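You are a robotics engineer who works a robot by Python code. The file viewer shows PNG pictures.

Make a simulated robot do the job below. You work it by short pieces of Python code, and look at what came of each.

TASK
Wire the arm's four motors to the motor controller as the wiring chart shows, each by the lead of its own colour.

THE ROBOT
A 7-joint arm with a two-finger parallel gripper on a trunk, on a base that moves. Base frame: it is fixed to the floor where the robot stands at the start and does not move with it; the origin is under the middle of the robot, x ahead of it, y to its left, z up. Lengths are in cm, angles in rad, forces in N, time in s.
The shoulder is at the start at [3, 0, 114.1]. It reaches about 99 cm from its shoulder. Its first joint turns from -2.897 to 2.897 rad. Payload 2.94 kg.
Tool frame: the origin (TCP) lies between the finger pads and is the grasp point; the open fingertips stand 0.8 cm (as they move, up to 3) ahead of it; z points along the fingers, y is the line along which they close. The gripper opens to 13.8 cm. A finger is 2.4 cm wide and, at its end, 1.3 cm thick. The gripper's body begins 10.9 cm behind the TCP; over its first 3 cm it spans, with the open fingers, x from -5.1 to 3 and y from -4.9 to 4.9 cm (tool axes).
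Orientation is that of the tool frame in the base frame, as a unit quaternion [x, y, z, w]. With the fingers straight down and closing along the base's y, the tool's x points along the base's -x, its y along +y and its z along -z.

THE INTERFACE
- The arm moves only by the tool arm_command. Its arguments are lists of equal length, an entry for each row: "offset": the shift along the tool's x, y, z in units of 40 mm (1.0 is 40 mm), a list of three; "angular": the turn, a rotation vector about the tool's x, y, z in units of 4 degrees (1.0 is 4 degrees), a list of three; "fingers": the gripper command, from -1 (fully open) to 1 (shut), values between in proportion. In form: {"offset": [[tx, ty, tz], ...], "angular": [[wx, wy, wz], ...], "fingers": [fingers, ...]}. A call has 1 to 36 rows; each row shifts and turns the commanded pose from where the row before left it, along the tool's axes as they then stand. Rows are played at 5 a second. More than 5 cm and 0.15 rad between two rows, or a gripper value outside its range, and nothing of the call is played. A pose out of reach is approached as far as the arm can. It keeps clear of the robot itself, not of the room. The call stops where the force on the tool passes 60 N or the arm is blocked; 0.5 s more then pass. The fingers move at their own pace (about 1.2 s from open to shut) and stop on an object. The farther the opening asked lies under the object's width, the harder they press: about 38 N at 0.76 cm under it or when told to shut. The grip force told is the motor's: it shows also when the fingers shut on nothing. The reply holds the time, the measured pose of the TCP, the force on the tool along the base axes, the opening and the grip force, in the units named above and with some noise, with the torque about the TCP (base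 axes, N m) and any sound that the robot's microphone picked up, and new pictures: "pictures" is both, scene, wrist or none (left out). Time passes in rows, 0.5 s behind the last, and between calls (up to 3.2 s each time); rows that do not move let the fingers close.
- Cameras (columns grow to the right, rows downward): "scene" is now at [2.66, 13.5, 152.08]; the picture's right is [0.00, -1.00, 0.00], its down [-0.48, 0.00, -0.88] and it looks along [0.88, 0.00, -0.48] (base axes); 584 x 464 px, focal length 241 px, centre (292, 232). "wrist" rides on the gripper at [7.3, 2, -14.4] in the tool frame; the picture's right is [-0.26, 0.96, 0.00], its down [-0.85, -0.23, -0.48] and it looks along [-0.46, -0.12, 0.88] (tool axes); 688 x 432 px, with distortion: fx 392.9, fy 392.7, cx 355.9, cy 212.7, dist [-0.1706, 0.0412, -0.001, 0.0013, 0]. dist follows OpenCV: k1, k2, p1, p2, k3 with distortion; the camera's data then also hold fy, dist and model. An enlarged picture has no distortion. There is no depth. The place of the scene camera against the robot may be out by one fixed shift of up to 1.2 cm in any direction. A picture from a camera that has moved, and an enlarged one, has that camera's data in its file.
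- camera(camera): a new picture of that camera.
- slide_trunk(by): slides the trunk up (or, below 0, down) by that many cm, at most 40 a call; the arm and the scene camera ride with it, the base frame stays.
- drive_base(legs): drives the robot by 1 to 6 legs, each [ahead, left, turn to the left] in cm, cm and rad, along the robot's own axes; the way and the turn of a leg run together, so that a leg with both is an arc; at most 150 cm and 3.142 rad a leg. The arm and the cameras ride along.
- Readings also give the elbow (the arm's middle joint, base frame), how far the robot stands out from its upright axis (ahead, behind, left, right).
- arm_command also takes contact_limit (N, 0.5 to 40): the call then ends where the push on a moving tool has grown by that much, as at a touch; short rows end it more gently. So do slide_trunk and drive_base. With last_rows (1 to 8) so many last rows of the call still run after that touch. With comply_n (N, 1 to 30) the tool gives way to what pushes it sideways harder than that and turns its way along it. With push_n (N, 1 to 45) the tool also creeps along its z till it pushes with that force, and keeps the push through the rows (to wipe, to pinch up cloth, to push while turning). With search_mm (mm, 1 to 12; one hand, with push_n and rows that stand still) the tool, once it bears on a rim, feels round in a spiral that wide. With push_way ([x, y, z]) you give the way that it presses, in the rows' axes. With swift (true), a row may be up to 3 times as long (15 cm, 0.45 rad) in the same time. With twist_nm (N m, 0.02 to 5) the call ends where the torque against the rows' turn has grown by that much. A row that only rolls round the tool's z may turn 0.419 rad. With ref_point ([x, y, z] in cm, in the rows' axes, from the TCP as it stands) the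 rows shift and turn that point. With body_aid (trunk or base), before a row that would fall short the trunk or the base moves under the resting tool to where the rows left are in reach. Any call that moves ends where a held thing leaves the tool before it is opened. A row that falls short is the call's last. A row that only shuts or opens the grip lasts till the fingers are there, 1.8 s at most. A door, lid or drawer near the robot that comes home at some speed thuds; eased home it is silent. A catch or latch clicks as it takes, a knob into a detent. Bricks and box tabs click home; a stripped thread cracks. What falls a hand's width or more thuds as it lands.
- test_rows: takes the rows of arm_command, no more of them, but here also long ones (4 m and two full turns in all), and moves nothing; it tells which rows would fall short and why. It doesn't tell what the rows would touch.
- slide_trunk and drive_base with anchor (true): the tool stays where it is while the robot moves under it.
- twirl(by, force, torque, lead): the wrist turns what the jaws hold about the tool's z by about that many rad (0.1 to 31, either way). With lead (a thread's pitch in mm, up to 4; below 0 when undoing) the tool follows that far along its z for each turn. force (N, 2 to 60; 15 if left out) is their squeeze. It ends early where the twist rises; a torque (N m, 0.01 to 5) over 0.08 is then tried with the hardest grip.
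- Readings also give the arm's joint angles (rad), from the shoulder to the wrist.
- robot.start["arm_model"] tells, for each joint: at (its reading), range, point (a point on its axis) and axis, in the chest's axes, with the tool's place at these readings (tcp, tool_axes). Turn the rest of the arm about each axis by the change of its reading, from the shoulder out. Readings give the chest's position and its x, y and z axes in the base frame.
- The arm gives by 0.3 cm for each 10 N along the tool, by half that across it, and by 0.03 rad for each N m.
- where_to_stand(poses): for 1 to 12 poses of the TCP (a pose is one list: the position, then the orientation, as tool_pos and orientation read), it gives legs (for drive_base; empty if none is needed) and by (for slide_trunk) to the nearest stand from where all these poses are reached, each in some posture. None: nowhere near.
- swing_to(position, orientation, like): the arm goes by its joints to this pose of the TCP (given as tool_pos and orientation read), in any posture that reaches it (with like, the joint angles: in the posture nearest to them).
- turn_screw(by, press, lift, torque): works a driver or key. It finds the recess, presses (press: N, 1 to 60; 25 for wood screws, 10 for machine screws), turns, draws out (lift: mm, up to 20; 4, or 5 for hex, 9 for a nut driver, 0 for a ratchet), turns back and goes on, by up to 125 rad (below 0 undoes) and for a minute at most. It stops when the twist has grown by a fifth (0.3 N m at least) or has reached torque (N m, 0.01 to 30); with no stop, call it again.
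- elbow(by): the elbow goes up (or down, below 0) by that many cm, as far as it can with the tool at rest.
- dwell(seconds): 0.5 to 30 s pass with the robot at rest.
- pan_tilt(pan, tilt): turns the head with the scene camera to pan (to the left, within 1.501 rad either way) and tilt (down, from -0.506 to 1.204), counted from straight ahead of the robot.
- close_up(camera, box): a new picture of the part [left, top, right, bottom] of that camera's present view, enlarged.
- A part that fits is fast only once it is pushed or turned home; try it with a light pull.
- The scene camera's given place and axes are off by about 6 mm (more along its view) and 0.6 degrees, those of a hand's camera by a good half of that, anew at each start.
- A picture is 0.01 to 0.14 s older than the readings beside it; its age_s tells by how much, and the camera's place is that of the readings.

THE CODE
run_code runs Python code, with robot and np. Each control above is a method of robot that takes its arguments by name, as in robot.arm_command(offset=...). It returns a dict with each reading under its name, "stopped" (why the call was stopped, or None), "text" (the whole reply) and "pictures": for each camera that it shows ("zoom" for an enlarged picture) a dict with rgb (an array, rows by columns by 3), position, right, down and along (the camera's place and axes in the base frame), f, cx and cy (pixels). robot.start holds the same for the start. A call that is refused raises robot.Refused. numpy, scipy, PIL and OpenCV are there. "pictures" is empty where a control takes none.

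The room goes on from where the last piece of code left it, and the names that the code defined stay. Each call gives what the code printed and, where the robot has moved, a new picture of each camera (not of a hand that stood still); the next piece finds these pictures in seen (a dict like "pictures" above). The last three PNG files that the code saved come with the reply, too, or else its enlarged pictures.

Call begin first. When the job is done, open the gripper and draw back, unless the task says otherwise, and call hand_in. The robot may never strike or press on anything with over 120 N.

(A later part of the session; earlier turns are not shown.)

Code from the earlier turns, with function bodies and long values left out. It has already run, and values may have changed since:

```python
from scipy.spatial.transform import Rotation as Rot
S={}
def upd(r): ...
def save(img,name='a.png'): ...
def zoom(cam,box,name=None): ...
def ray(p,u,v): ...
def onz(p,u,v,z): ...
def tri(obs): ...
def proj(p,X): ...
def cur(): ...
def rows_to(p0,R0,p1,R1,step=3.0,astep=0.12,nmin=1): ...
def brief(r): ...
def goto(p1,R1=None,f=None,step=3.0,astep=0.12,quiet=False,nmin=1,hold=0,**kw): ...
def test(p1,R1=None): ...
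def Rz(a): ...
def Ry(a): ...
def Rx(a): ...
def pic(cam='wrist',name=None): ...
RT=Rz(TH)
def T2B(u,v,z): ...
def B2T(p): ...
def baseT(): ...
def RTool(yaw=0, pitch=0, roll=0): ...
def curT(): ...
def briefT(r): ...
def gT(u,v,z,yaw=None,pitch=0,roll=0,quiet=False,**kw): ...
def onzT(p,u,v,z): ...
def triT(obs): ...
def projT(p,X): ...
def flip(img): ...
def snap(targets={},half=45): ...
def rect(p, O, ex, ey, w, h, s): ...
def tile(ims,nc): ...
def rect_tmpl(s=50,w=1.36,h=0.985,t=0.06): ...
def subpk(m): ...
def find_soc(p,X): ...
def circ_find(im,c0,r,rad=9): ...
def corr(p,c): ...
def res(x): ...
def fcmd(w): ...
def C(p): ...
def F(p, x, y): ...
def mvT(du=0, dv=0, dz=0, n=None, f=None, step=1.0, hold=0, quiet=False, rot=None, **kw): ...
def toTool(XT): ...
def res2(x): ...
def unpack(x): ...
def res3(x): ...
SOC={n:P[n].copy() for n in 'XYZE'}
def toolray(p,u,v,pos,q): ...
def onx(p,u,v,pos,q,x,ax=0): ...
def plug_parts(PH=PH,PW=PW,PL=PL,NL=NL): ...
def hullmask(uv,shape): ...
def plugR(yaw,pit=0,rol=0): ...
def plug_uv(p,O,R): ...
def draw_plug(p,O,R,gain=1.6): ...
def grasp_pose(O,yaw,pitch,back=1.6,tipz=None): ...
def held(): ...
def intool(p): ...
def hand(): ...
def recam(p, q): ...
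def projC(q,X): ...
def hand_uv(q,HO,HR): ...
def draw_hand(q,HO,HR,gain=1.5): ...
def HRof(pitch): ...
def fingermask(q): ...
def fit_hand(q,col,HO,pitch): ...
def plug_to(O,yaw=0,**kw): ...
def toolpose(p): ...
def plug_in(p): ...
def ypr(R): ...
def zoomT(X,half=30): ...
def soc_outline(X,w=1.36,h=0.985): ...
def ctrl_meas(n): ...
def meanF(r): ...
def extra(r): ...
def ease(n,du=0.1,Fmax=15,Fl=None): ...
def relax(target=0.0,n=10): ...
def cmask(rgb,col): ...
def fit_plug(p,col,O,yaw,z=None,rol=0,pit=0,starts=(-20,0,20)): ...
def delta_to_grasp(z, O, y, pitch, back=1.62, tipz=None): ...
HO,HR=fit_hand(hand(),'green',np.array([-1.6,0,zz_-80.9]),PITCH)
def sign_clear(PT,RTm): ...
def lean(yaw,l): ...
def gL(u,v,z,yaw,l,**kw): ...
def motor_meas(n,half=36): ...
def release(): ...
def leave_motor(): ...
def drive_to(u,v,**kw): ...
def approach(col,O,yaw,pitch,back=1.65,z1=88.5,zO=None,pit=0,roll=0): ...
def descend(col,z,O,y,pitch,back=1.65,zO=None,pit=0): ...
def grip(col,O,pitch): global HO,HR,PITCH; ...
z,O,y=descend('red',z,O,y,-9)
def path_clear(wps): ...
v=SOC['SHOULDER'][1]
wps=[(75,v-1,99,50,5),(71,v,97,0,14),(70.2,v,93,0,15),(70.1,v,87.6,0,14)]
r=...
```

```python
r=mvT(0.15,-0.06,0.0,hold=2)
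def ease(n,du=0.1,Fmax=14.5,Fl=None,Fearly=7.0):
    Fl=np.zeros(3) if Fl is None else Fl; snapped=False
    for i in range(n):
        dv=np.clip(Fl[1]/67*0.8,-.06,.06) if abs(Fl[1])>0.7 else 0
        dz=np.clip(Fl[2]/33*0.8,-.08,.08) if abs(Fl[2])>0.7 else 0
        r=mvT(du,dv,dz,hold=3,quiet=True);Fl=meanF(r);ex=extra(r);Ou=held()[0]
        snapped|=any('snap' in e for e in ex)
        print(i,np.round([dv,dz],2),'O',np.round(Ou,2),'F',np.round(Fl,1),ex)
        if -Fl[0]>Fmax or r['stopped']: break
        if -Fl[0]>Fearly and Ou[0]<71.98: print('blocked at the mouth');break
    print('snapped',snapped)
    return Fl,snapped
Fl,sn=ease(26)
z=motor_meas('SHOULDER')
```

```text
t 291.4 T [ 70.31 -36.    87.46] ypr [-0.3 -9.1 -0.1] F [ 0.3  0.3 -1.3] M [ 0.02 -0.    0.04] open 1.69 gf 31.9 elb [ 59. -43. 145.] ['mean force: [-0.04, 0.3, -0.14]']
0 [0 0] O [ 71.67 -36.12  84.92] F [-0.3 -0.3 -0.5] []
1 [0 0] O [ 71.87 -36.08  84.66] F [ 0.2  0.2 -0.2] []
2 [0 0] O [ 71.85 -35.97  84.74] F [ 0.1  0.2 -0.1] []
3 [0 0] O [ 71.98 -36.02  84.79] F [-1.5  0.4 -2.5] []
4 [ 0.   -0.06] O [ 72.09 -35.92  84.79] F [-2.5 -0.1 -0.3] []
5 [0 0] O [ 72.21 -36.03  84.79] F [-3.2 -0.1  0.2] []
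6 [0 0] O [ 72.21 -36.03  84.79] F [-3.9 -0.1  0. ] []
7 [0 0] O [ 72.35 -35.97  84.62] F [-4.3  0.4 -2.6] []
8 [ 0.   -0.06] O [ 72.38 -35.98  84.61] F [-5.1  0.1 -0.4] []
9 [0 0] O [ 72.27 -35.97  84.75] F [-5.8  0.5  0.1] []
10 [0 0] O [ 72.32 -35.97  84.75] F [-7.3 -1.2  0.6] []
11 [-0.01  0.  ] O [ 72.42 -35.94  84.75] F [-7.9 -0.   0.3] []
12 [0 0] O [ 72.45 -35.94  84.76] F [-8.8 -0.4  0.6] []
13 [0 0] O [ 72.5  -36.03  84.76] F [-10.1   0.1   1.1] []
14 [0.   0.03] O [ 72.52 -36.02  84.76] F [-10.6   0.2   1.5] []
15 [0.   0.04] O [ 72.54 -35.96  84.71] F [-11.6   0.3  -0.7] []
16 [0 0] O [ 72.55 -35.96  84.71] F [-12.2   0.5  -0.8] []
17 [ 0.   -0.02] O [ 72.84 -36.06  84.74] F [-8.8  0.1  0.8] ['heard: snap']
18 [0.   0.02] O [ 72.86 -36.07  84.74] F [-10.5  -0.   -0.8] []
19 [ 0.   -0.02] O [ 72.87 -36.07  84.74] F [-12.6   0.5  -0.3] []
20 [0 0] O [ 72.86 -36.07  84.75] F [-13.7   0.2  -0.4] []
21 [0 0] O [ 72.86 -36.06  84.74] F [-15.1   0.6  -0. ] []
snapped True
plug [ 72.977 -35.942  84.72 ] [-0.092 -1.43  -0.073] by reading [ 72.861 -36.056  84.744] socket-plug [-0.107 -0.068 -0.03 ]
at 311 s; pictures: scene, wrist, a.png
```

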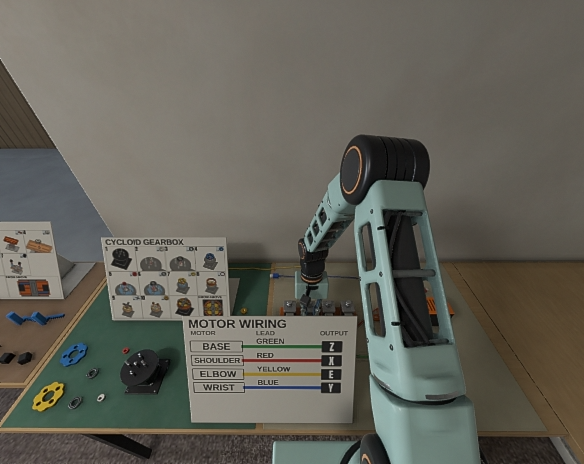

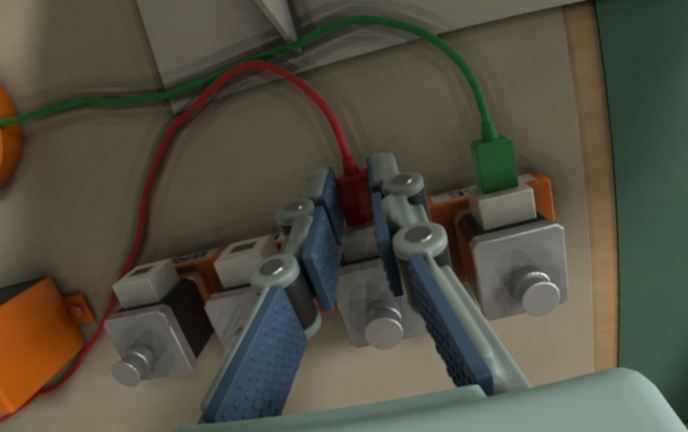

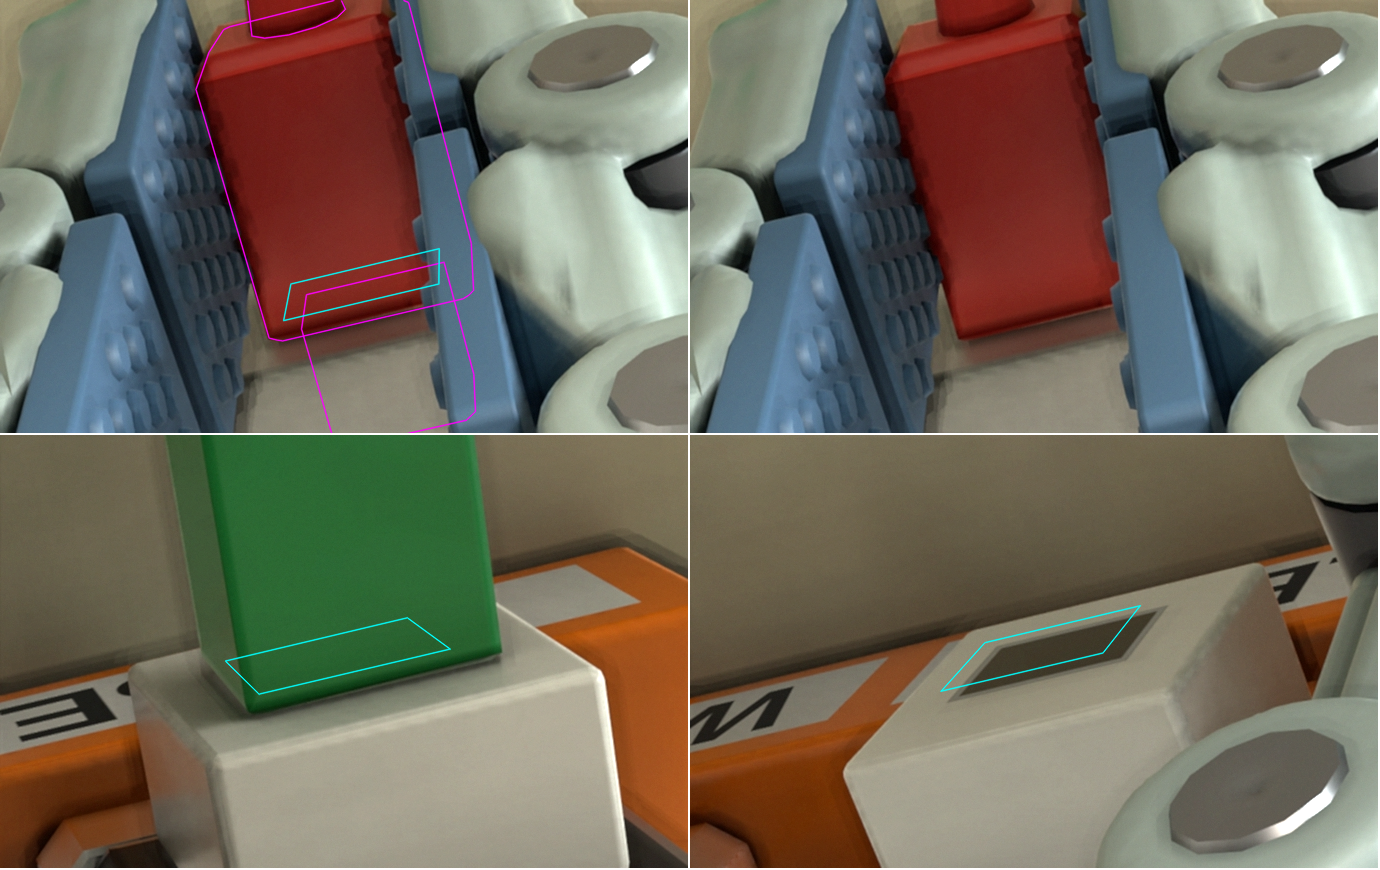

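```python
release(); leave_motor()
r=gT(80,-48,104,0,0)
r=gT(84,-72,102,-90,5,hold=1)
```

```text
relax -0.25 [ 72.88 -36.07  84.74] [-11.2   0.3   0.9] []
relax -0.25 [ 72.87 -36.07  84.74] [-7.9  0.2 -1.9] []
relax -0.25 [ 72.86 -36.06  84.73] [-3.   0.2 -2.9] []
relax -0.17 [ 72.87 -36.07  84.73] [-1.1  0.3 -0.7] []
relax -0.1 [ 72.87 -36.06  84.73] [ 1.7  0.1 -0.6] []
relax 0.08 [ 72.87 -36.06  84.73] [ 2.5  0.2 -0.1] []
relax 0.08 [ 72.87 -36.06  84.73] [ 1.  -0.5  0.5] []
relax 0.03 [ 72.87 -36.07  84.73] [-1.8  0.1 -0. ] []
relax -0.06 [ 72.87 -36.07  84.73] [-1.   0.4 -0.3] []
relax -0.03 [ 72.87 -36.07  84.73] [-0.7  0.1 -0.3] []
t 322.4 T [ 71.55 -36.06  87.36] ypr [-0.3 -9.1 -0.1] F [ 0.3 -0.7  0. ] M [-0.01 -0.01 -0.04] open 2.66 gf 0.0 elb [ 60. -43. 145.] ['mean force: [-0.22, -0.15, 0.14]']
t 323.8 T [ 71.47 -36.05  89.47] ypr [-0.3 -9.1 -0.1] F [ 0.5 -0.5  0.2] M [ 0.03 -0.01  0.  ] open 2.66 gf 0.0 elb [ 59. -43. 146.] []
1.6247503232989253
t 325.3 T [ 72.01 -35.96  91.78] ypr [  0.  -11.   -0.1] F [ 0.5  0.3 -0.6] M [-0.01  0.03 -0.02] open 2.66 gf 0.1 elb [ 58. -43. 147.] []
   sign clearance 3.35
t 328.4 T [ 74.12 -36.2   98.06] ypr [  0.  -11.   -0.1] F [ 1.  -0.4 -0.8] M [ 0.01  0.03 -0.01] open 2.66 gf 0.1 elb [ 56. -44. 149.] []
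   sign clearance 7.94
t 329.9 T [ 80.02 -48.02 103.84] ypr [ 0.2 -0.1  0.5] F [ 0.4 -0.4  0.3] M [ 0.04 -0.01  0.01] open 2.66 gf 0.0 elb [ 52. -49. 152.] []
t 333.2 T [ 83.79 -72.09 102.02] ypr [-90.2   5.    0.2] F [-0.5  0.8  0.7] M [0.01 0.01 0.02] open 2.66 gf 0.0 elb [ 57. -53. 146.] []
at 333 s; pictures: scene, wrist
```

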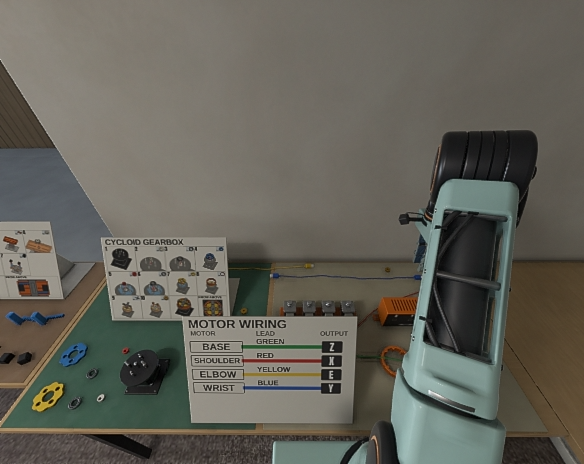

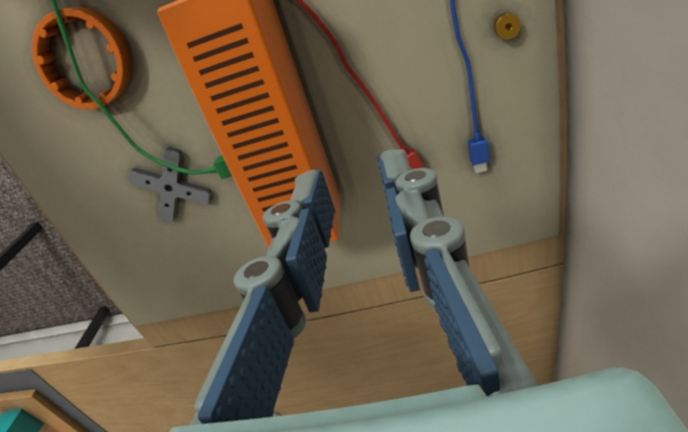

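```python
X0=onzT(C(seen['wrist']),413,160,81.2);print(X0)
r=drive_to(27.8,-54)
r=gT(X0[0]-0.5,X0[1],96,-72,5,hold=1)
z,O,y=approach('red',X0+[0.3,-1.2,-0.4],-72,5)
```

```text
[ 87.578 -80.886  81.2  ]
base (array([ 27.812, -53.802]), np.float64(-0.02236554524696821)) dt 1.4 None []
t 335.8 T [ 87.17 -80.84  95.92] ypr [-71.7   4.8  -0.3] F [ 0.2 -0.8  0. ] M [-0.05  0.02  0.01] open 2.66 gf 0.2 elb [ 60. -65. 142.] []
fit [ 87.736 -82.347  80.82 ] -72.76698123409902
t 339.3 T [ 87.11 -80.5   88.56] ypr [-72.9   5.    0.2] F [-0.5 -1.4 -0.8] M [ 0.04  0.01 -0.02] open 2.51 gf 0.3 elb [ 62. -65. 138.] ['mean force: [0.23, 0.02, 0.25]']
fit [ 87.734 -82.488  80.82 ] -72.6890848647542
at 339 s; pictures: scene, wrist, a.png
```

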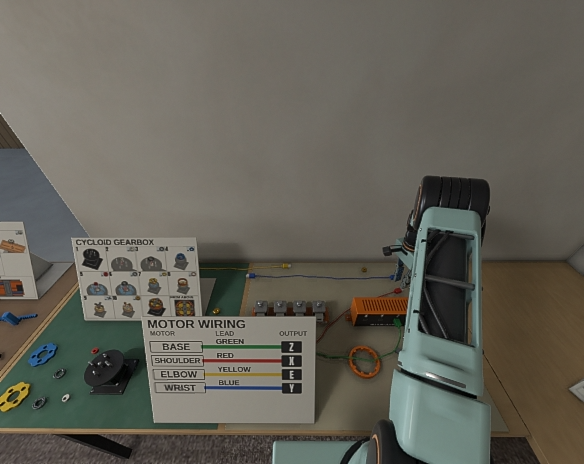

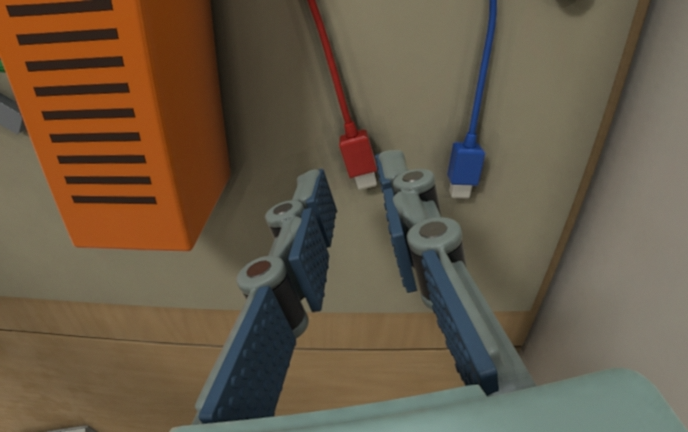

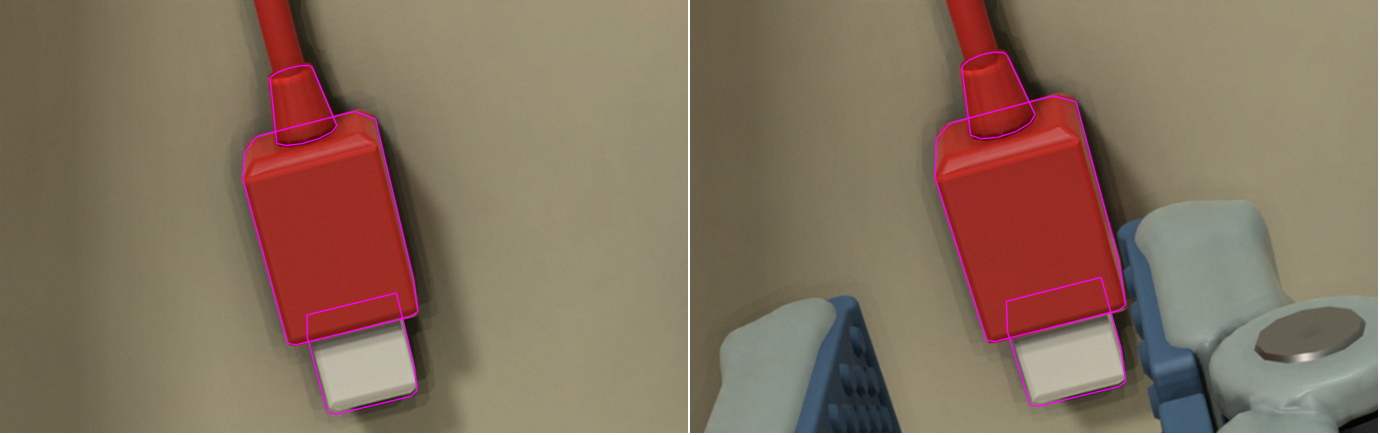

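```python
z,O,y=descend('red',z,O,y,5)
if not S['stopped']:
    grip('red',O,5)
    r=gT(86,-77,92,-72,5,step=1.0)
    r=gT(82,-72,104,-72,5,step=1.2)
    r=gT(70,-74,106,-70,5,step=1.2,hold=2)
```

```text
[ 0.167 -0.028 -5.1  ] 0.1740916086664015
t 342.5 T [ 87.3  -80.6   83.48] ypr [-72.9   5.    0.2] F [-1.1 -0.7 -0.2] M [-0.02  0.01  0.01] open 2.51 gf 0.0 elb [ 63. -66. 134.] ['mean force: [-0.17, -0.12, -0.17]']
fit [ 87.716 -82.403  80.82 ] -73.04101424755346 in tool [-1.588 -0.131  2.691] z 83.36289151885146
t 344.7 T [ 87.3  -80.61  83.47] ypr [-72.9   5.3   0.2] F [-0.3 -0.1 -0.7] M [-0.   -0.02  0.03] open 1.71 gf 31.6 elb [ 63. -66. 134.] ['mean force: [0.11, -0.03, -0.04]']
HO [-1.705  0.013  2.837]
t 347.1 T [ 86.03 -76.89  91.98] ypr [-72.2   4.7   0. ] F [-0.1  0.  -0.3] M [-0.01 -0.01  0.02] open 1.71 gf 31.8 elb [ 61. -63. 141.] []
t 350.0 T [ 82.16 -71.99 104.04] ypr [-71.7   5.    0.2] F [-0.9  0.3  0.2] M [0.03 0.04 0.04] open 1.71 gf 31.5 elb [ 54. -59. 150.] []
t 352.8 T [ 69.81 -73.9  106.04] ypr [-70.2   5.4  -0.5] F [-0.2 -0.9  0.3] M [ 0.01 -0.03 -0.01] open 1.71 gf 31.5 elb [ 46. -58. 156.] ['mean force: [-0.22, -0.22, -0.33]']
at 353 s; pictures: scene, wrist, b.png, c.png
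```

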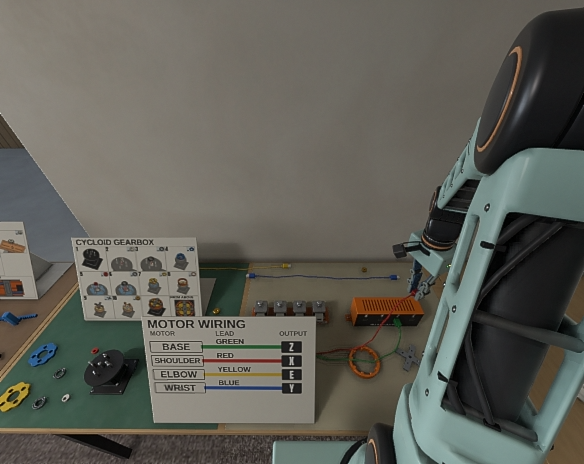

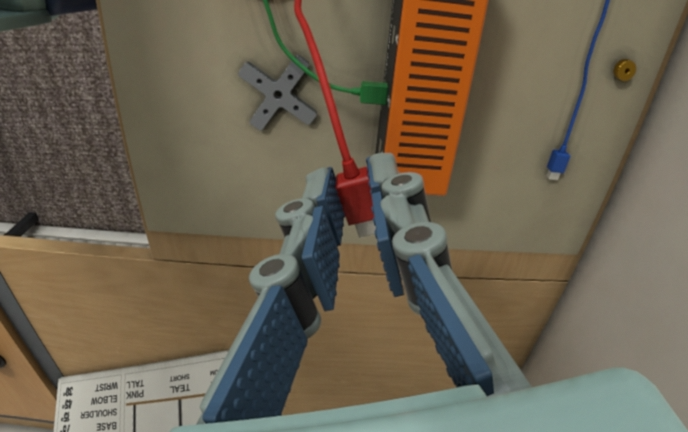

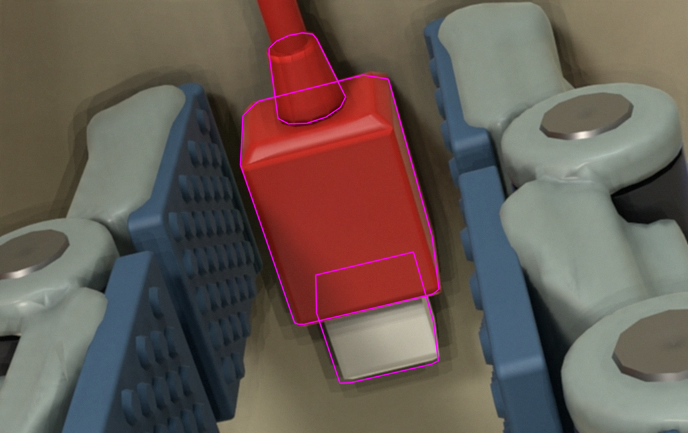

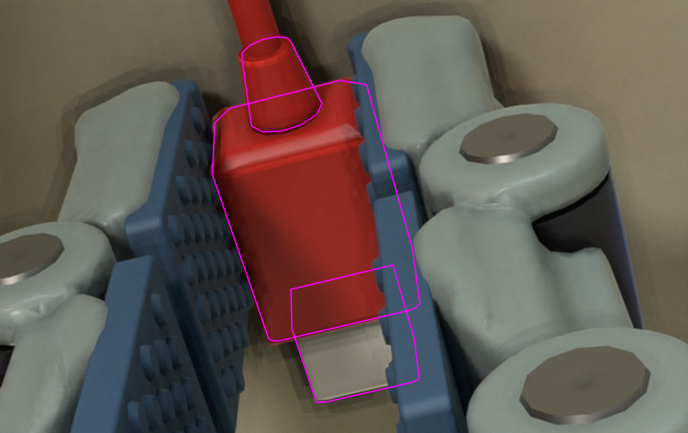

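```python
r=gT(60,-72,104,-30,5,step=1.0,astep=0.08)
r=gT(60,-68,97,0,5,step=0.8,astep=0.08,hold=2)
z=zoom('scene',[300,290,440,420],'a.png')
```

```text
t 355.4 T [ 60.   -72.02 103.9 ] ypr [-30.2   5.4   0.4] F [-0.2  0.   0.2] M [0. 0. 0.] open 1.71 gf 31.8 elb [ 39. -58. 158.] []
t 358.1 T [ 60.01 -68.13  97.02] ypr [0.1 4.7 0. ] F [-0.3 -0.4 -0.9] M [-0.02  0.01  0.03] open 1.71 gf 31.6 elb [ 44. -62. 156.] ['mean force: [0.09, -0.27, -0.41]']
at 358 s; pictures: scene, wrist, a.png
```

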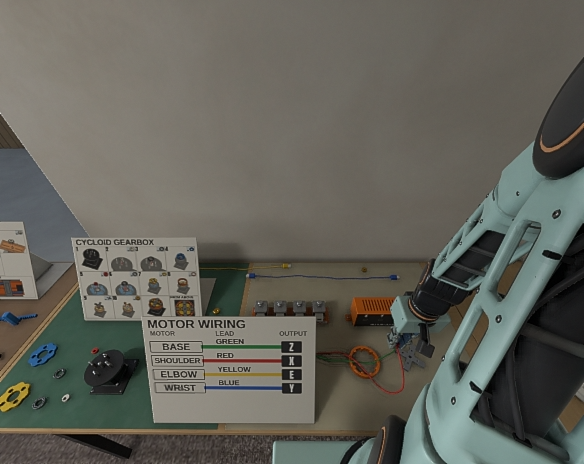

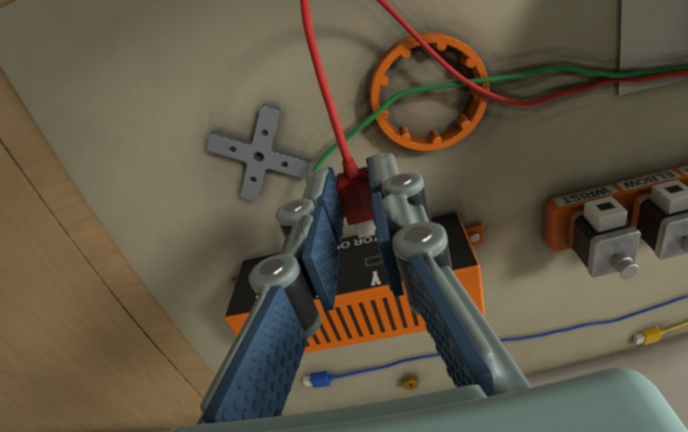

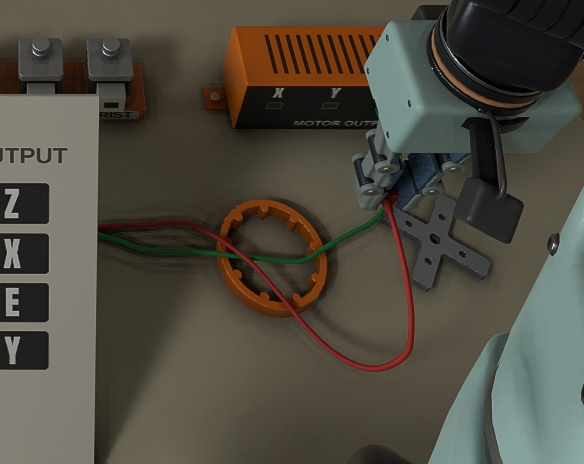

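```python
r=plug_to([68.5,-65.0,89],0,step=0.8)
r=plug_to([71.2,SOC['X'][1],84.78],0,step=0.5,hold=2,contact_limit=4)
e=ctrl_meas('X')
save(draw_hand(hand(),HO,HR),'b.png')
```

```text
t 360.9 T [ 66.51 -64.94  91.82] ypr [0.1 4.6 0. ] F [-0.6 -0.8 -0.8] M [-0.02  0.   -0.02] open 1.71 gf 31.9 elb [ 52. -61. 152.] []
t 363.6 T [ 69.24 -64.36  87.31] ypr [0.1 5.2 0.1] F [0.4 0.8 0.2] M [-0.01  0.01  0.02] open 1.71 gf 32.0 elb [ 56. -62. 148.] ['mean force: [-0.22, -0.11, -0.79]']
Y [ 0.    -0.52   0.286] 0.25
Z [0.    0.093 0.96 ] 0.21
E [ 0.     0.028 -0.002] 0.93
plug [ 71.158 -64.328  84.569] [0.218 0.216 0.086] by reading [ 71.195 -64.336  84.638] socket-plug [ 1.688 -0.16   0.115]
at 364 s; pictures: scene, wrist, a.png, b.png
```

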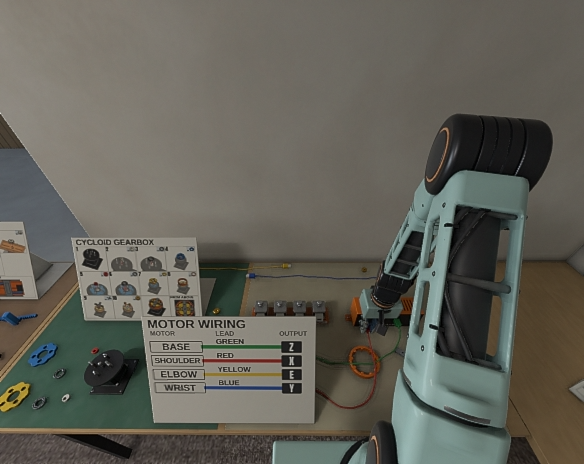

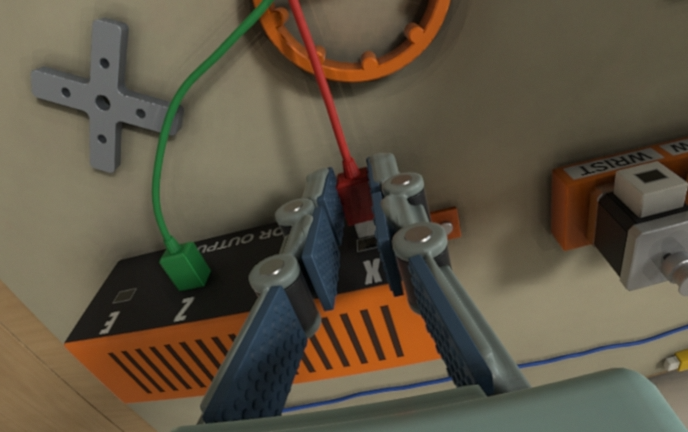

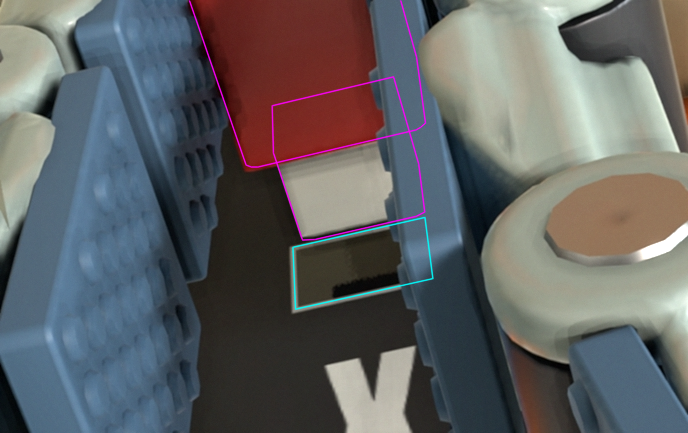

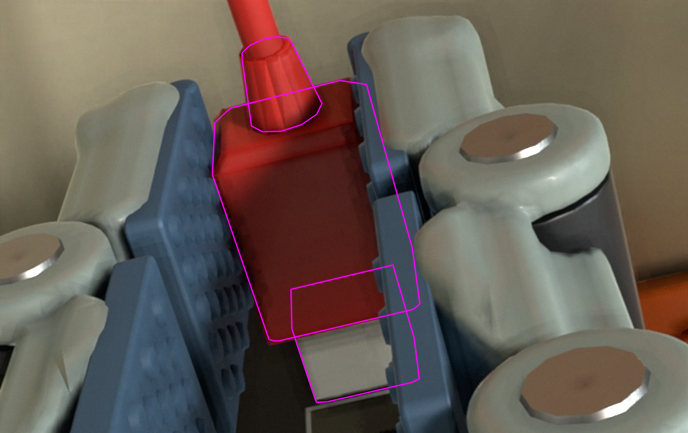

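```python
r=mvT(0.45,-0.16,0.13,hold=2,step=0.25)
e=ctrl_meas('X')
Fl,sn=ease(26)
e=ctrl_meas('X')
```

```text
t 364.5 T [ 69.71 -64.63  87.4 ] ypr [ 0.1  5.2 -0. ] F [ 0.  -0.4  0.5] M [0. 0. 0.] open 1.71 gf 31.4 elb [ 56. -62. 148.] ['mean force: [0.43, 0.07, 0.18]']
Y [ 0.    -0.42  -0.964] 0.28
Z [0.    0.157 0.964] 0.2
E [0.    0.125 0.017] 0.92
plug [ 71.696 -64.527  84.601] [ 0.182  0.094 -0.032] by reading [ 71.662 -64.616  84.728] socket-plug [1.15  0.136 0.103]
0 [0 0] O [ 71.86 -64.49  84.76] F [ 0.3 -0.1 -0. ] []
1 [0 0] O [ 71.98 -64.51  84.75] F [-0.7 -0.2 -0.1] []
2 [0 0] O [ 72.03 -64.5   84.75] F [-1.6 -0.3 -0.2] []
3 [0 0] O [ 71.95 -64.48  84.54] F [-2.5  0.4  0.1] []
4 [0 0] O [ 72.12 -64.5   84.75] F [-3.3  0.1  0.1] []
5 [0 0] O [ 72.15 -64.5   84.74] F [-3.6  0.   0.2] []
6 [0 0] O [ 72.31 -64.39  84.72] F [-3.9 -0.3  0. ] []
7 [0 0] O [ 72.31 -64.39  84.72] F [-3.5 -0.   0.4] []
8 [0 0] O [ 72.35 -64.39  84.72] F [-5.2 -0.6  0.6] []
9 [0 0] O [ 72.44 -64.49  84.78] F [-6.2 -0.2  0.8] []
10 [0.   0.02] O [ 72.47 -64.5   84.79] F [-7.8  0.6 -1.1] []
11 [ 0.   -0.03] O [ 72.32 -64.51  84.88] F [-8.5 -0.4  0.8] []
12 [0.   0.02] O [ 72.37 -64.51  84.88] F [-10.   -0.6   1.6] []
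13 [0.   0.04] O [ 72.48 -64.43  84.71] F [-10.5   0.9   1.2] []
14 [0.01 0.03] O [ 72.51 -64.43  84.71] F [-11.3  -0.1  -0.4] []
15 [0 0] O [ 72.77 -64.47  84.74] F [-9.4 -0.6 -1.7] ['heard: snap']
16 [ 0.   -0.04] O [ 72.89 -64.48  84.67] F [-9.2  1.5 -1.4] []
17 [ 0.02 -0.04] O [ 72.9  -64.45  84.76] F [-9.9 -0.6 -1.2] []
18 [ 0.   -0.03] O [ 72.91 -64.45  84.76] F [-11.4  -0.6   1.9] []
19 [0.   0.05] O [ 72.9  -64.45  84.76] F [-12.4  -0.6  -0.4] []
20 [0 0] O [ 72.91 -64.45  84.75] F [-14.4  -0.3   0.3] []
21 [0 0] O [ 72.91 -64.45  84.75] F [-16.   -0.4   2.7] []
snapped True
Y [0.    0.108 0.207] 0.8
Z [0.    0.204 1.146] 0.21
E [0.    0.192 0.205] 0.88
plug [ 72.948 -64.452  84.774] [ 0.025 -0.677  0.183] by reading [ 72.907 -64.453  84.754] socket-plug [-0.103  0.085  0.119]
at 384 s; pictures: scene, wrist, a.png
```

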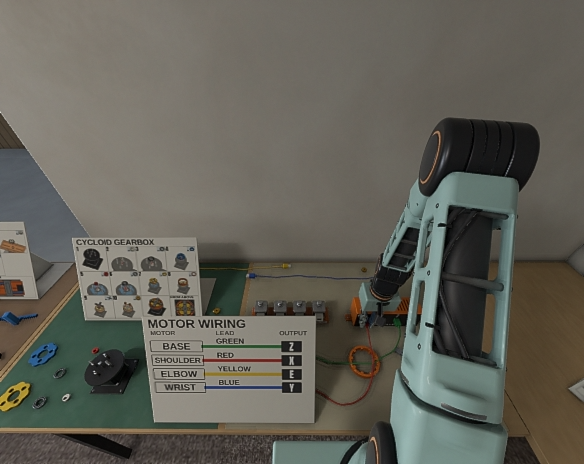

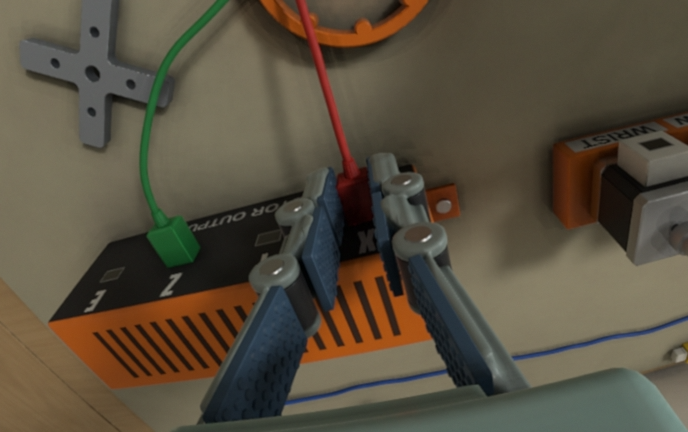

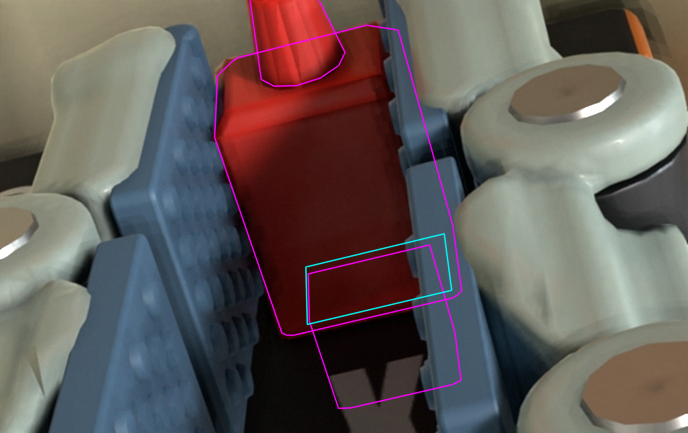

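```python
release()
r=mvT(-0.3,0,6,step=1.0,contact_limit=5)
r=gT(72,-64,102,0,5)
r=drive_to(28.3,-63)
r=gT(92,-79,97,-90,5,hold=1)
z,O,y=approach('blue',np.array([94.7,-82.5,80.8]),-90,5)
print(S['joint angles'])
```

```text
relax -0.25 [ 72.91 -64.45  84.76] [-11.3  -0.6  -0.7] []
relax -0.25 [ 72.91 -64.45  84.76] [-8.5 -0.3 -1.7] []
relax -0.25 [ 72.92 -64.45  84.75] [-6.6  0.1  0.2] []
relax -0.25 [ 72.9  -64.45  84.75] [-2.   0.3 -3.6] []
relax -0.13 [ 72.9  -64.45  84.75] [ 1.1  0.3 -0.8] []
relax -0.03 [ 72.91 -64.45  84.74] [ 2.5  0.4 -0.2] []
relax 0.07 [ 72.91 -64.45  84.74] [ 2.4  0.1 -0.4] []
relax 0.08 [ 72.9  -64.45  84.75] [ 0.4 -0.1  0.4] []
t 393.7 T [ 70.94 -64.48  87.41] ypr [0.2 5.4 0.1] F [-0.2 -0.4  0. ] M [ 0.01  0.04 -0.01] open 2.69 gf 0.1 elb [ 57. -61. 147.] ['mean force: [-0.38, -0.03, 0.18]']
t 396.5 T [ 70.6  -64.56  93.39] ypr [0.2 5.5 0.2] F [-0.5  0.2  0. ] M [0.02 0.01 0.02] open 2.69 gf 0.3 elb [ 52. -60. 151.] []
t 397.6 T [ 72.02 -64.05 101.95] ypr [0.2 4.9 0.1] F [-0.5 -0.4 -0.3] M [ 0.04 -0.02  0.01] open 2.69 gf 0.0 elb [ 47. -58. 155.] []
base (array([ 28.523, -63.02 ]), np.float64(0.09222601377919659)) dt 1.6 None []
t 402.7 T [ 91.99 -79.12  97.  ] ypr [-90.    5.    0.1] F [-0.1  1.1  0.4] M [-0.03 -0.01 -0.01] open 2.69 gf 0.1 elb [ 63. -64. 140.] []
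fit [ 94.06  -83.089  80.82 ] -90.33266389850976
t 406.9 T [ 94.1  -81.1   88.33] ypr [-90.4   5.    0. ] F [-0.3 -0.3 -0.8] M [-0.   -0.02 -0.02] open 2.53 gf 0.1 elb [ 66. -66. 133.] ['mean force: [0.41, -0.01, -0.05]']
fit [ 94.137 -83.114  80.82 ] -90.75793039436749
[0.056, 1.215, -0.396, 1.035, 0.354, 0.934, 1.169]
at 407 s; pictures: scene, wrist, a.png
```

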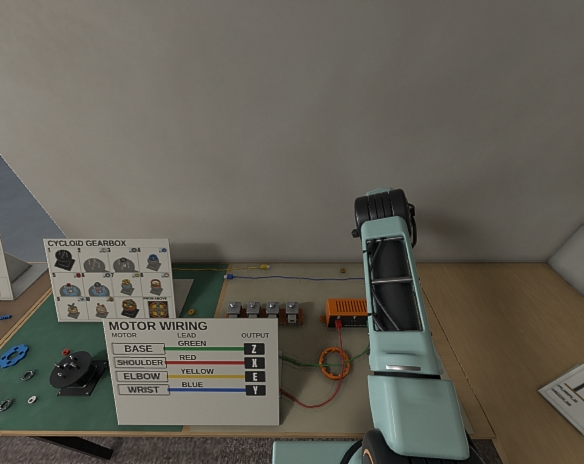

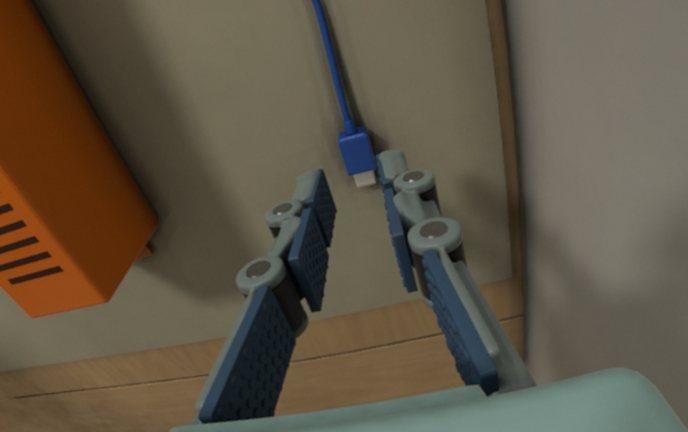

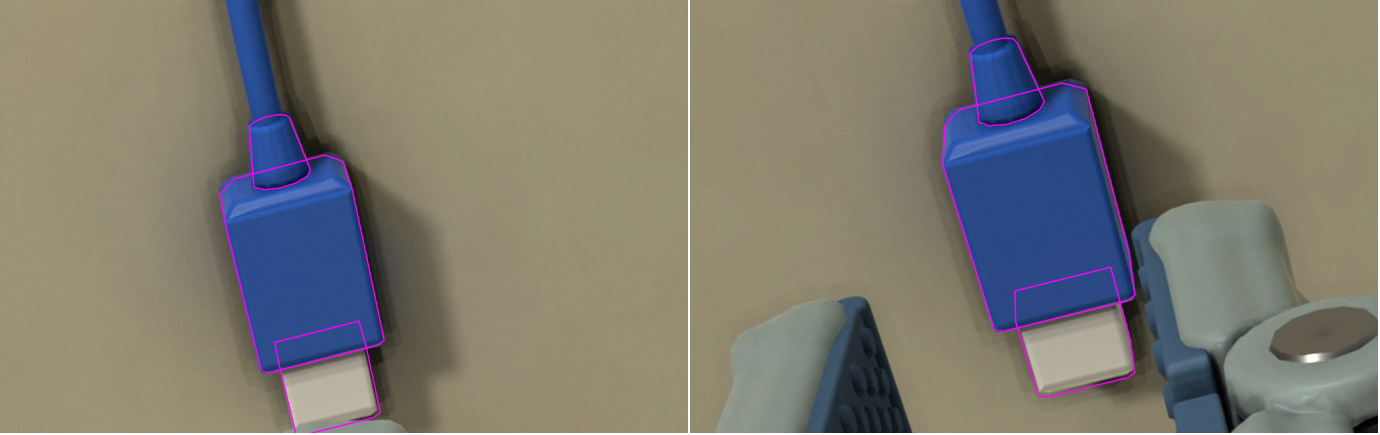

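```python
z,O,y=descend('blue',z,O,y,5)
if not S['stopped']:
    grip('blue',O,5)
    r=gT(92,-81,90,-90,5,step=1.0)
    r=gT(86,-79,97,-85,5,step=1.2)
    r=gT(68,-72,98,-60,5,step=1.2)
    r=gT(67,-70,96,0,5,step=1.0,astep=0.08,hold=2)
```

```text
[ 0.141  0.137 -4.906] -0.3622242038449457
t 410.1 T [ 94.34 -81.12  83.51] ypr [-91.    5.3  -0.1] F [ 0.9 -0.   0.6] M [-0.03  0.02  0.  ] open 2.53 gf 0.0 elb [ 67. -67. 129.] ['mean force: [0.17, 0.44, 0.28]']
fit [ 93.942 -82.898  80.82 ] -91.43766740278667 in tool [-1.585 -0.111  2.872] z 83.53725346210001
t 412.4 T [ 94.34 -81.12  83.51] ypr [-91.    5.3  -0.1] F [ 0.2  0.2 -0.4] M [-0.03 -0.01  0.02] open 1.71 gf 37.5 elb [ 67. -67. 129.] ['mean force: [-0.11, 0.28, -0.06]']
HO [-1.582  0.012  2.857]
t 414.3 T [ 91.98 -80.99  90.02] ypr [-89.9   4.6  -0.1] F [-0.3  0.  -0.1] M [-0.02  0.03 -0.01] open 1.71 gf 37.1 elb [ 65. -66. 136.] []
t 416.5 T [ 85.87 -78.91  96.97] ypr [-85.    4.8  -0.1] F [ 0.7  0.7 -0.4] M [-0.01 -0.02  0.  ] open 1.71 gf 38.0 elb [ 60. -63. 145.] []
t 420.3 T [ 67.96 -72.2   97.81] ypr [-59.7   5.5   0.2] F [-0.7  0.3 -0.9] M [ 0.01 -0.    0.01] open 1.71 gf 37.6 elb [ 49. -62. 155.] []
t 423.6 T [ 66.87 -69.93  96.21] ypr [-0.4  4.7  0. ] F [-0.2  1.1 -0.2] M [-0.01  0.    0.02] open 1.71 gf 37.7 elb [ 49. -67. 155.] ['mean force: [-0.45, 0.2, -0.13]']
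at 424 s; pictures: scene, wrist, b.png, c.png
```

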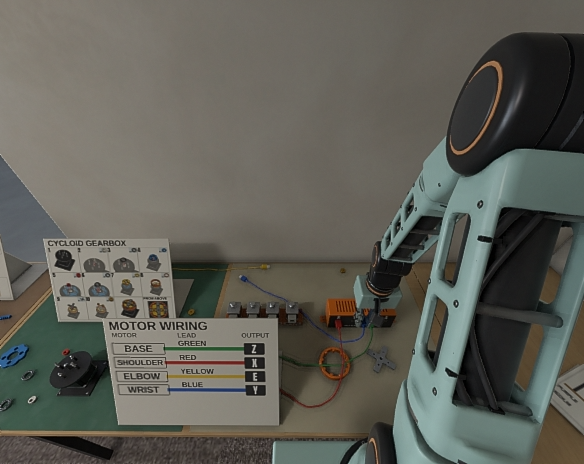

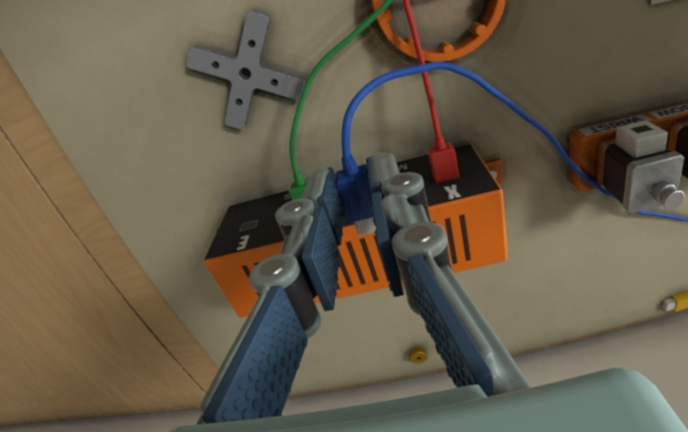

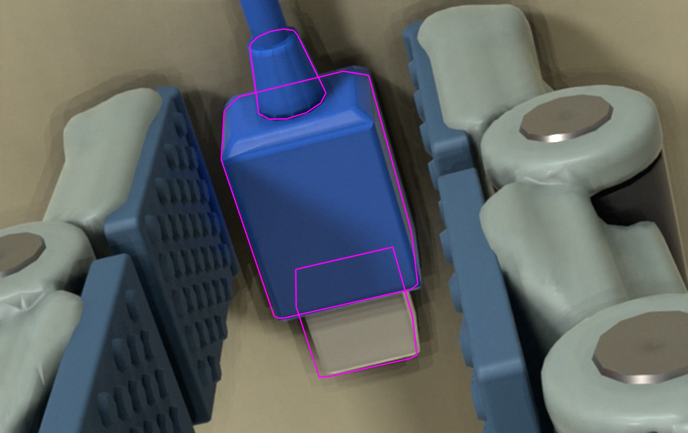

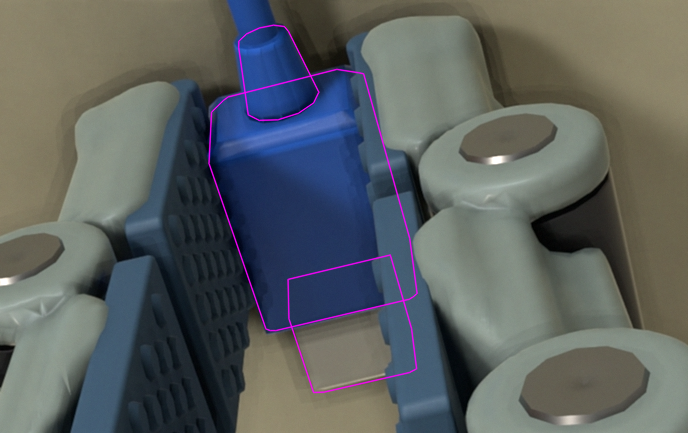

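```python
r=plug_to([70.6,SOC['Y'][1],88],0,step=0.8,contact_limit=4)
r=plug_to([71.3,SOC['Y'][1],84.75],0,step=0.5,hold=2,contact_limit=4)
e=ctrl_meas('Y')
save(draw_hand(hand(),HO,HR),'b.png')
```

```text
t 426.4 T [ 69.13 -69.7   90.56] ypr [ 0.1  5.2 -0. ] F [ 0.7 -0.1 -1.5] M [-0.03 -0.04  0.02] open 1.71 gf 38.0 elb [ 54. -68. 150.] []
t 428.4 T [ 69.21 -69.58  87.45] ypr [ 0.1  5.2 -0. ] F [ 0.1  0.5 -0.7] M [ 0.01 -0.   -0.02] open 1.71 gf 37.9 elb [ 57. -68. 148.] ['mean force: [-0.36, 0.04, -0.07]']
X [ 0.    -0.134  1.11 ] 0.21
Z [ 0.    -0.721  0.567] 0.26
E [0.    0.119 0.13 ] 0.91
plug [ 71.147 -69.787  84.701] [0.116 0.179 0.073] by reading [ 71.044 -69.565  84.747] socket-plug [1.711 0.184 0.115]
at 428 s; pictures: scene, wrist, a.png, b.png
```

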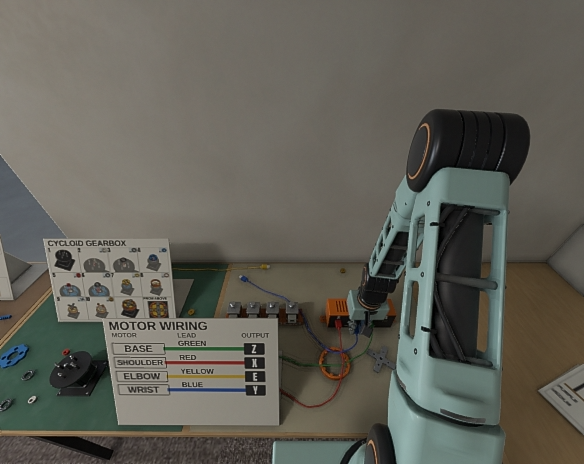

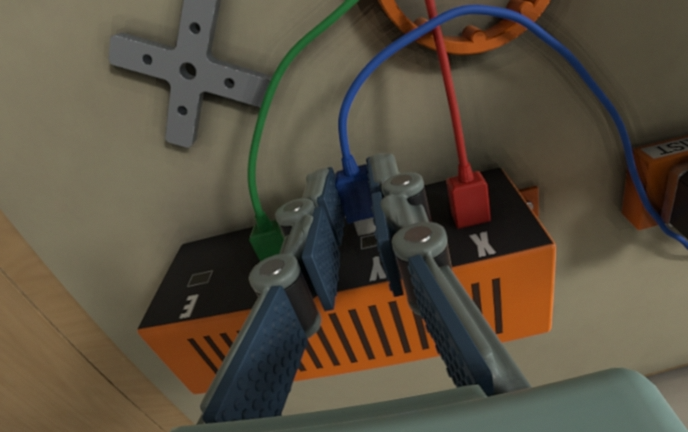

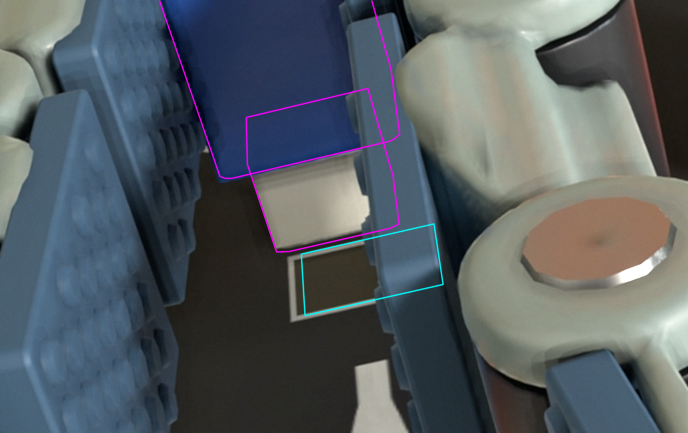

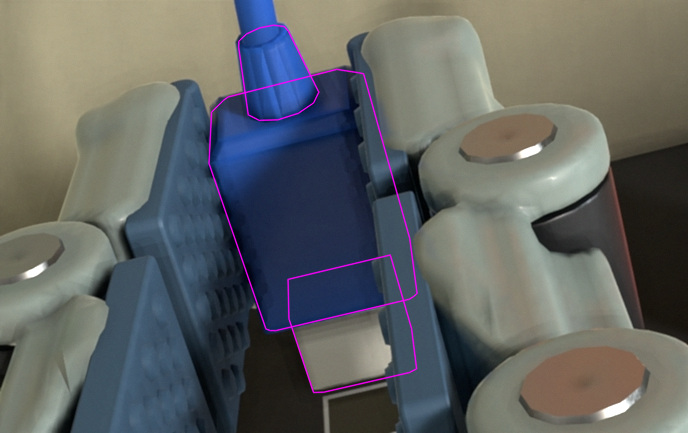

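```python
r=mvT(0.55,0.06,0.03,hold=2,step=0.25)
Fl,sn=ease(26)
e=ctrl_meas('Y')
```

```text
t 429.5 T [ 69.86 -69.67  87.47] ypr [ 0.1  5.2 -0. ] F [-0.3  0.2  0.3] M [ 0.02  0.04 -0.03] open 1.71 gf 37.2 elb [ 57. -68. 148.] ['mean force: [0.17, -0.29, -0.33]']
0 [0 0] O [ 71.81 -69.64  84.76] F [ 0.4  0.2 -0.1] []
1 [0 0] O [ 71.82 -69.66  84.69] F [-0.   0.1  0.1] []
2 [0 0] O [ 71.86 -69.66  84.9 ] F [-0.4  0.3 -0.8] []
3 [ 0.   -0.02] O [ 71.96 -69.53  84.6 ] F [-1.2  0.3 -0.3] []
4 [0 0] O [ 72.12 -69.77  84.81] F [-3.  -0.1  0.3] []
5 [0 0] O [ 72.16 -69.77  84.81] F [-3.4 -0.5  0.6] []
6 [0 0] O [ 72.06 -69.71  84.84] F [-4.2 -0.2  0.5] []
7 [0 0] O [ 72.3  -69.6   84.73] F [-3.9 -0.3  0.6] []
8 [0 0] O [ 72.33 -69.59  84.74] F [-5.  -0.4  0.9] []
9 [0.   0.02] O [ 72.33 -69.59  84.73] F [-5.8 -0.6  1.2] []
10 [0.   0.03] O [ 72.32 -69.66  84.74] F [-6.1 -0.2  1.4] []
11 [0.   0.03] O [ 72.35 -69.66  84.76] F [-6.9 -0.9 -1. ] []
12 [-0.01 -0.02] O [ 72.39 -69.72  84.72] F [-8.2 -0.8  1.4] []
13 [-0.01  0.03] O [ 72.42 -69.71  84.73] F [-9.2 -0.6 -0.3] []
14 [0 0] O [ 72.46 -69.71  84.87] F [-11.1  -0.5   2. ] []
15 [0.   0.05] O [ 72.47 -69.72  84.87] F [-11.5  -0.7  -0.6] []
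16 [-0.01  0.  ] O [ 72.85 -69.57  84.77] F [-9.4 -0.7 -1.3] ['heard: snap']
17 [-0.01 -0.03] O [ 72.77 -69.63  84.7 ] F [-9.2 -0.5 -1.1] []
18 [ 0.   -0.03] O [ 72.81 -69.63  84.7 ] F [-9.9 -0.5 -0.9] []
19 [ 0.   -0.02] O [ 72.81 -69.64  84.7 ] F [-11.4  -1.   -0.3] []
20 [-0.01  0.  ] O [ 72.91 -69.65  84.8 ] F [-12.6   0.6  -0.1] []
21 [0 0] O [ 72.91 -69.65  84.8 ] F [-14.8  -0.9   2.6] []
snapped True
X [ 0.    -0.136  0.985] 0.22
Z [0.    0.347 0.978] 0.22
E [ 0.    -0.066  0.004] 0.96
plug [ 72.881 -69.747  84.723] [ 0.012 -1.112  0.007] by reading [ 72.909 -69.654  84.8  ] socket-plug [-0.023 -0.041 -0.033]
at 449 s; pictures: scene, wrist, a.png
```

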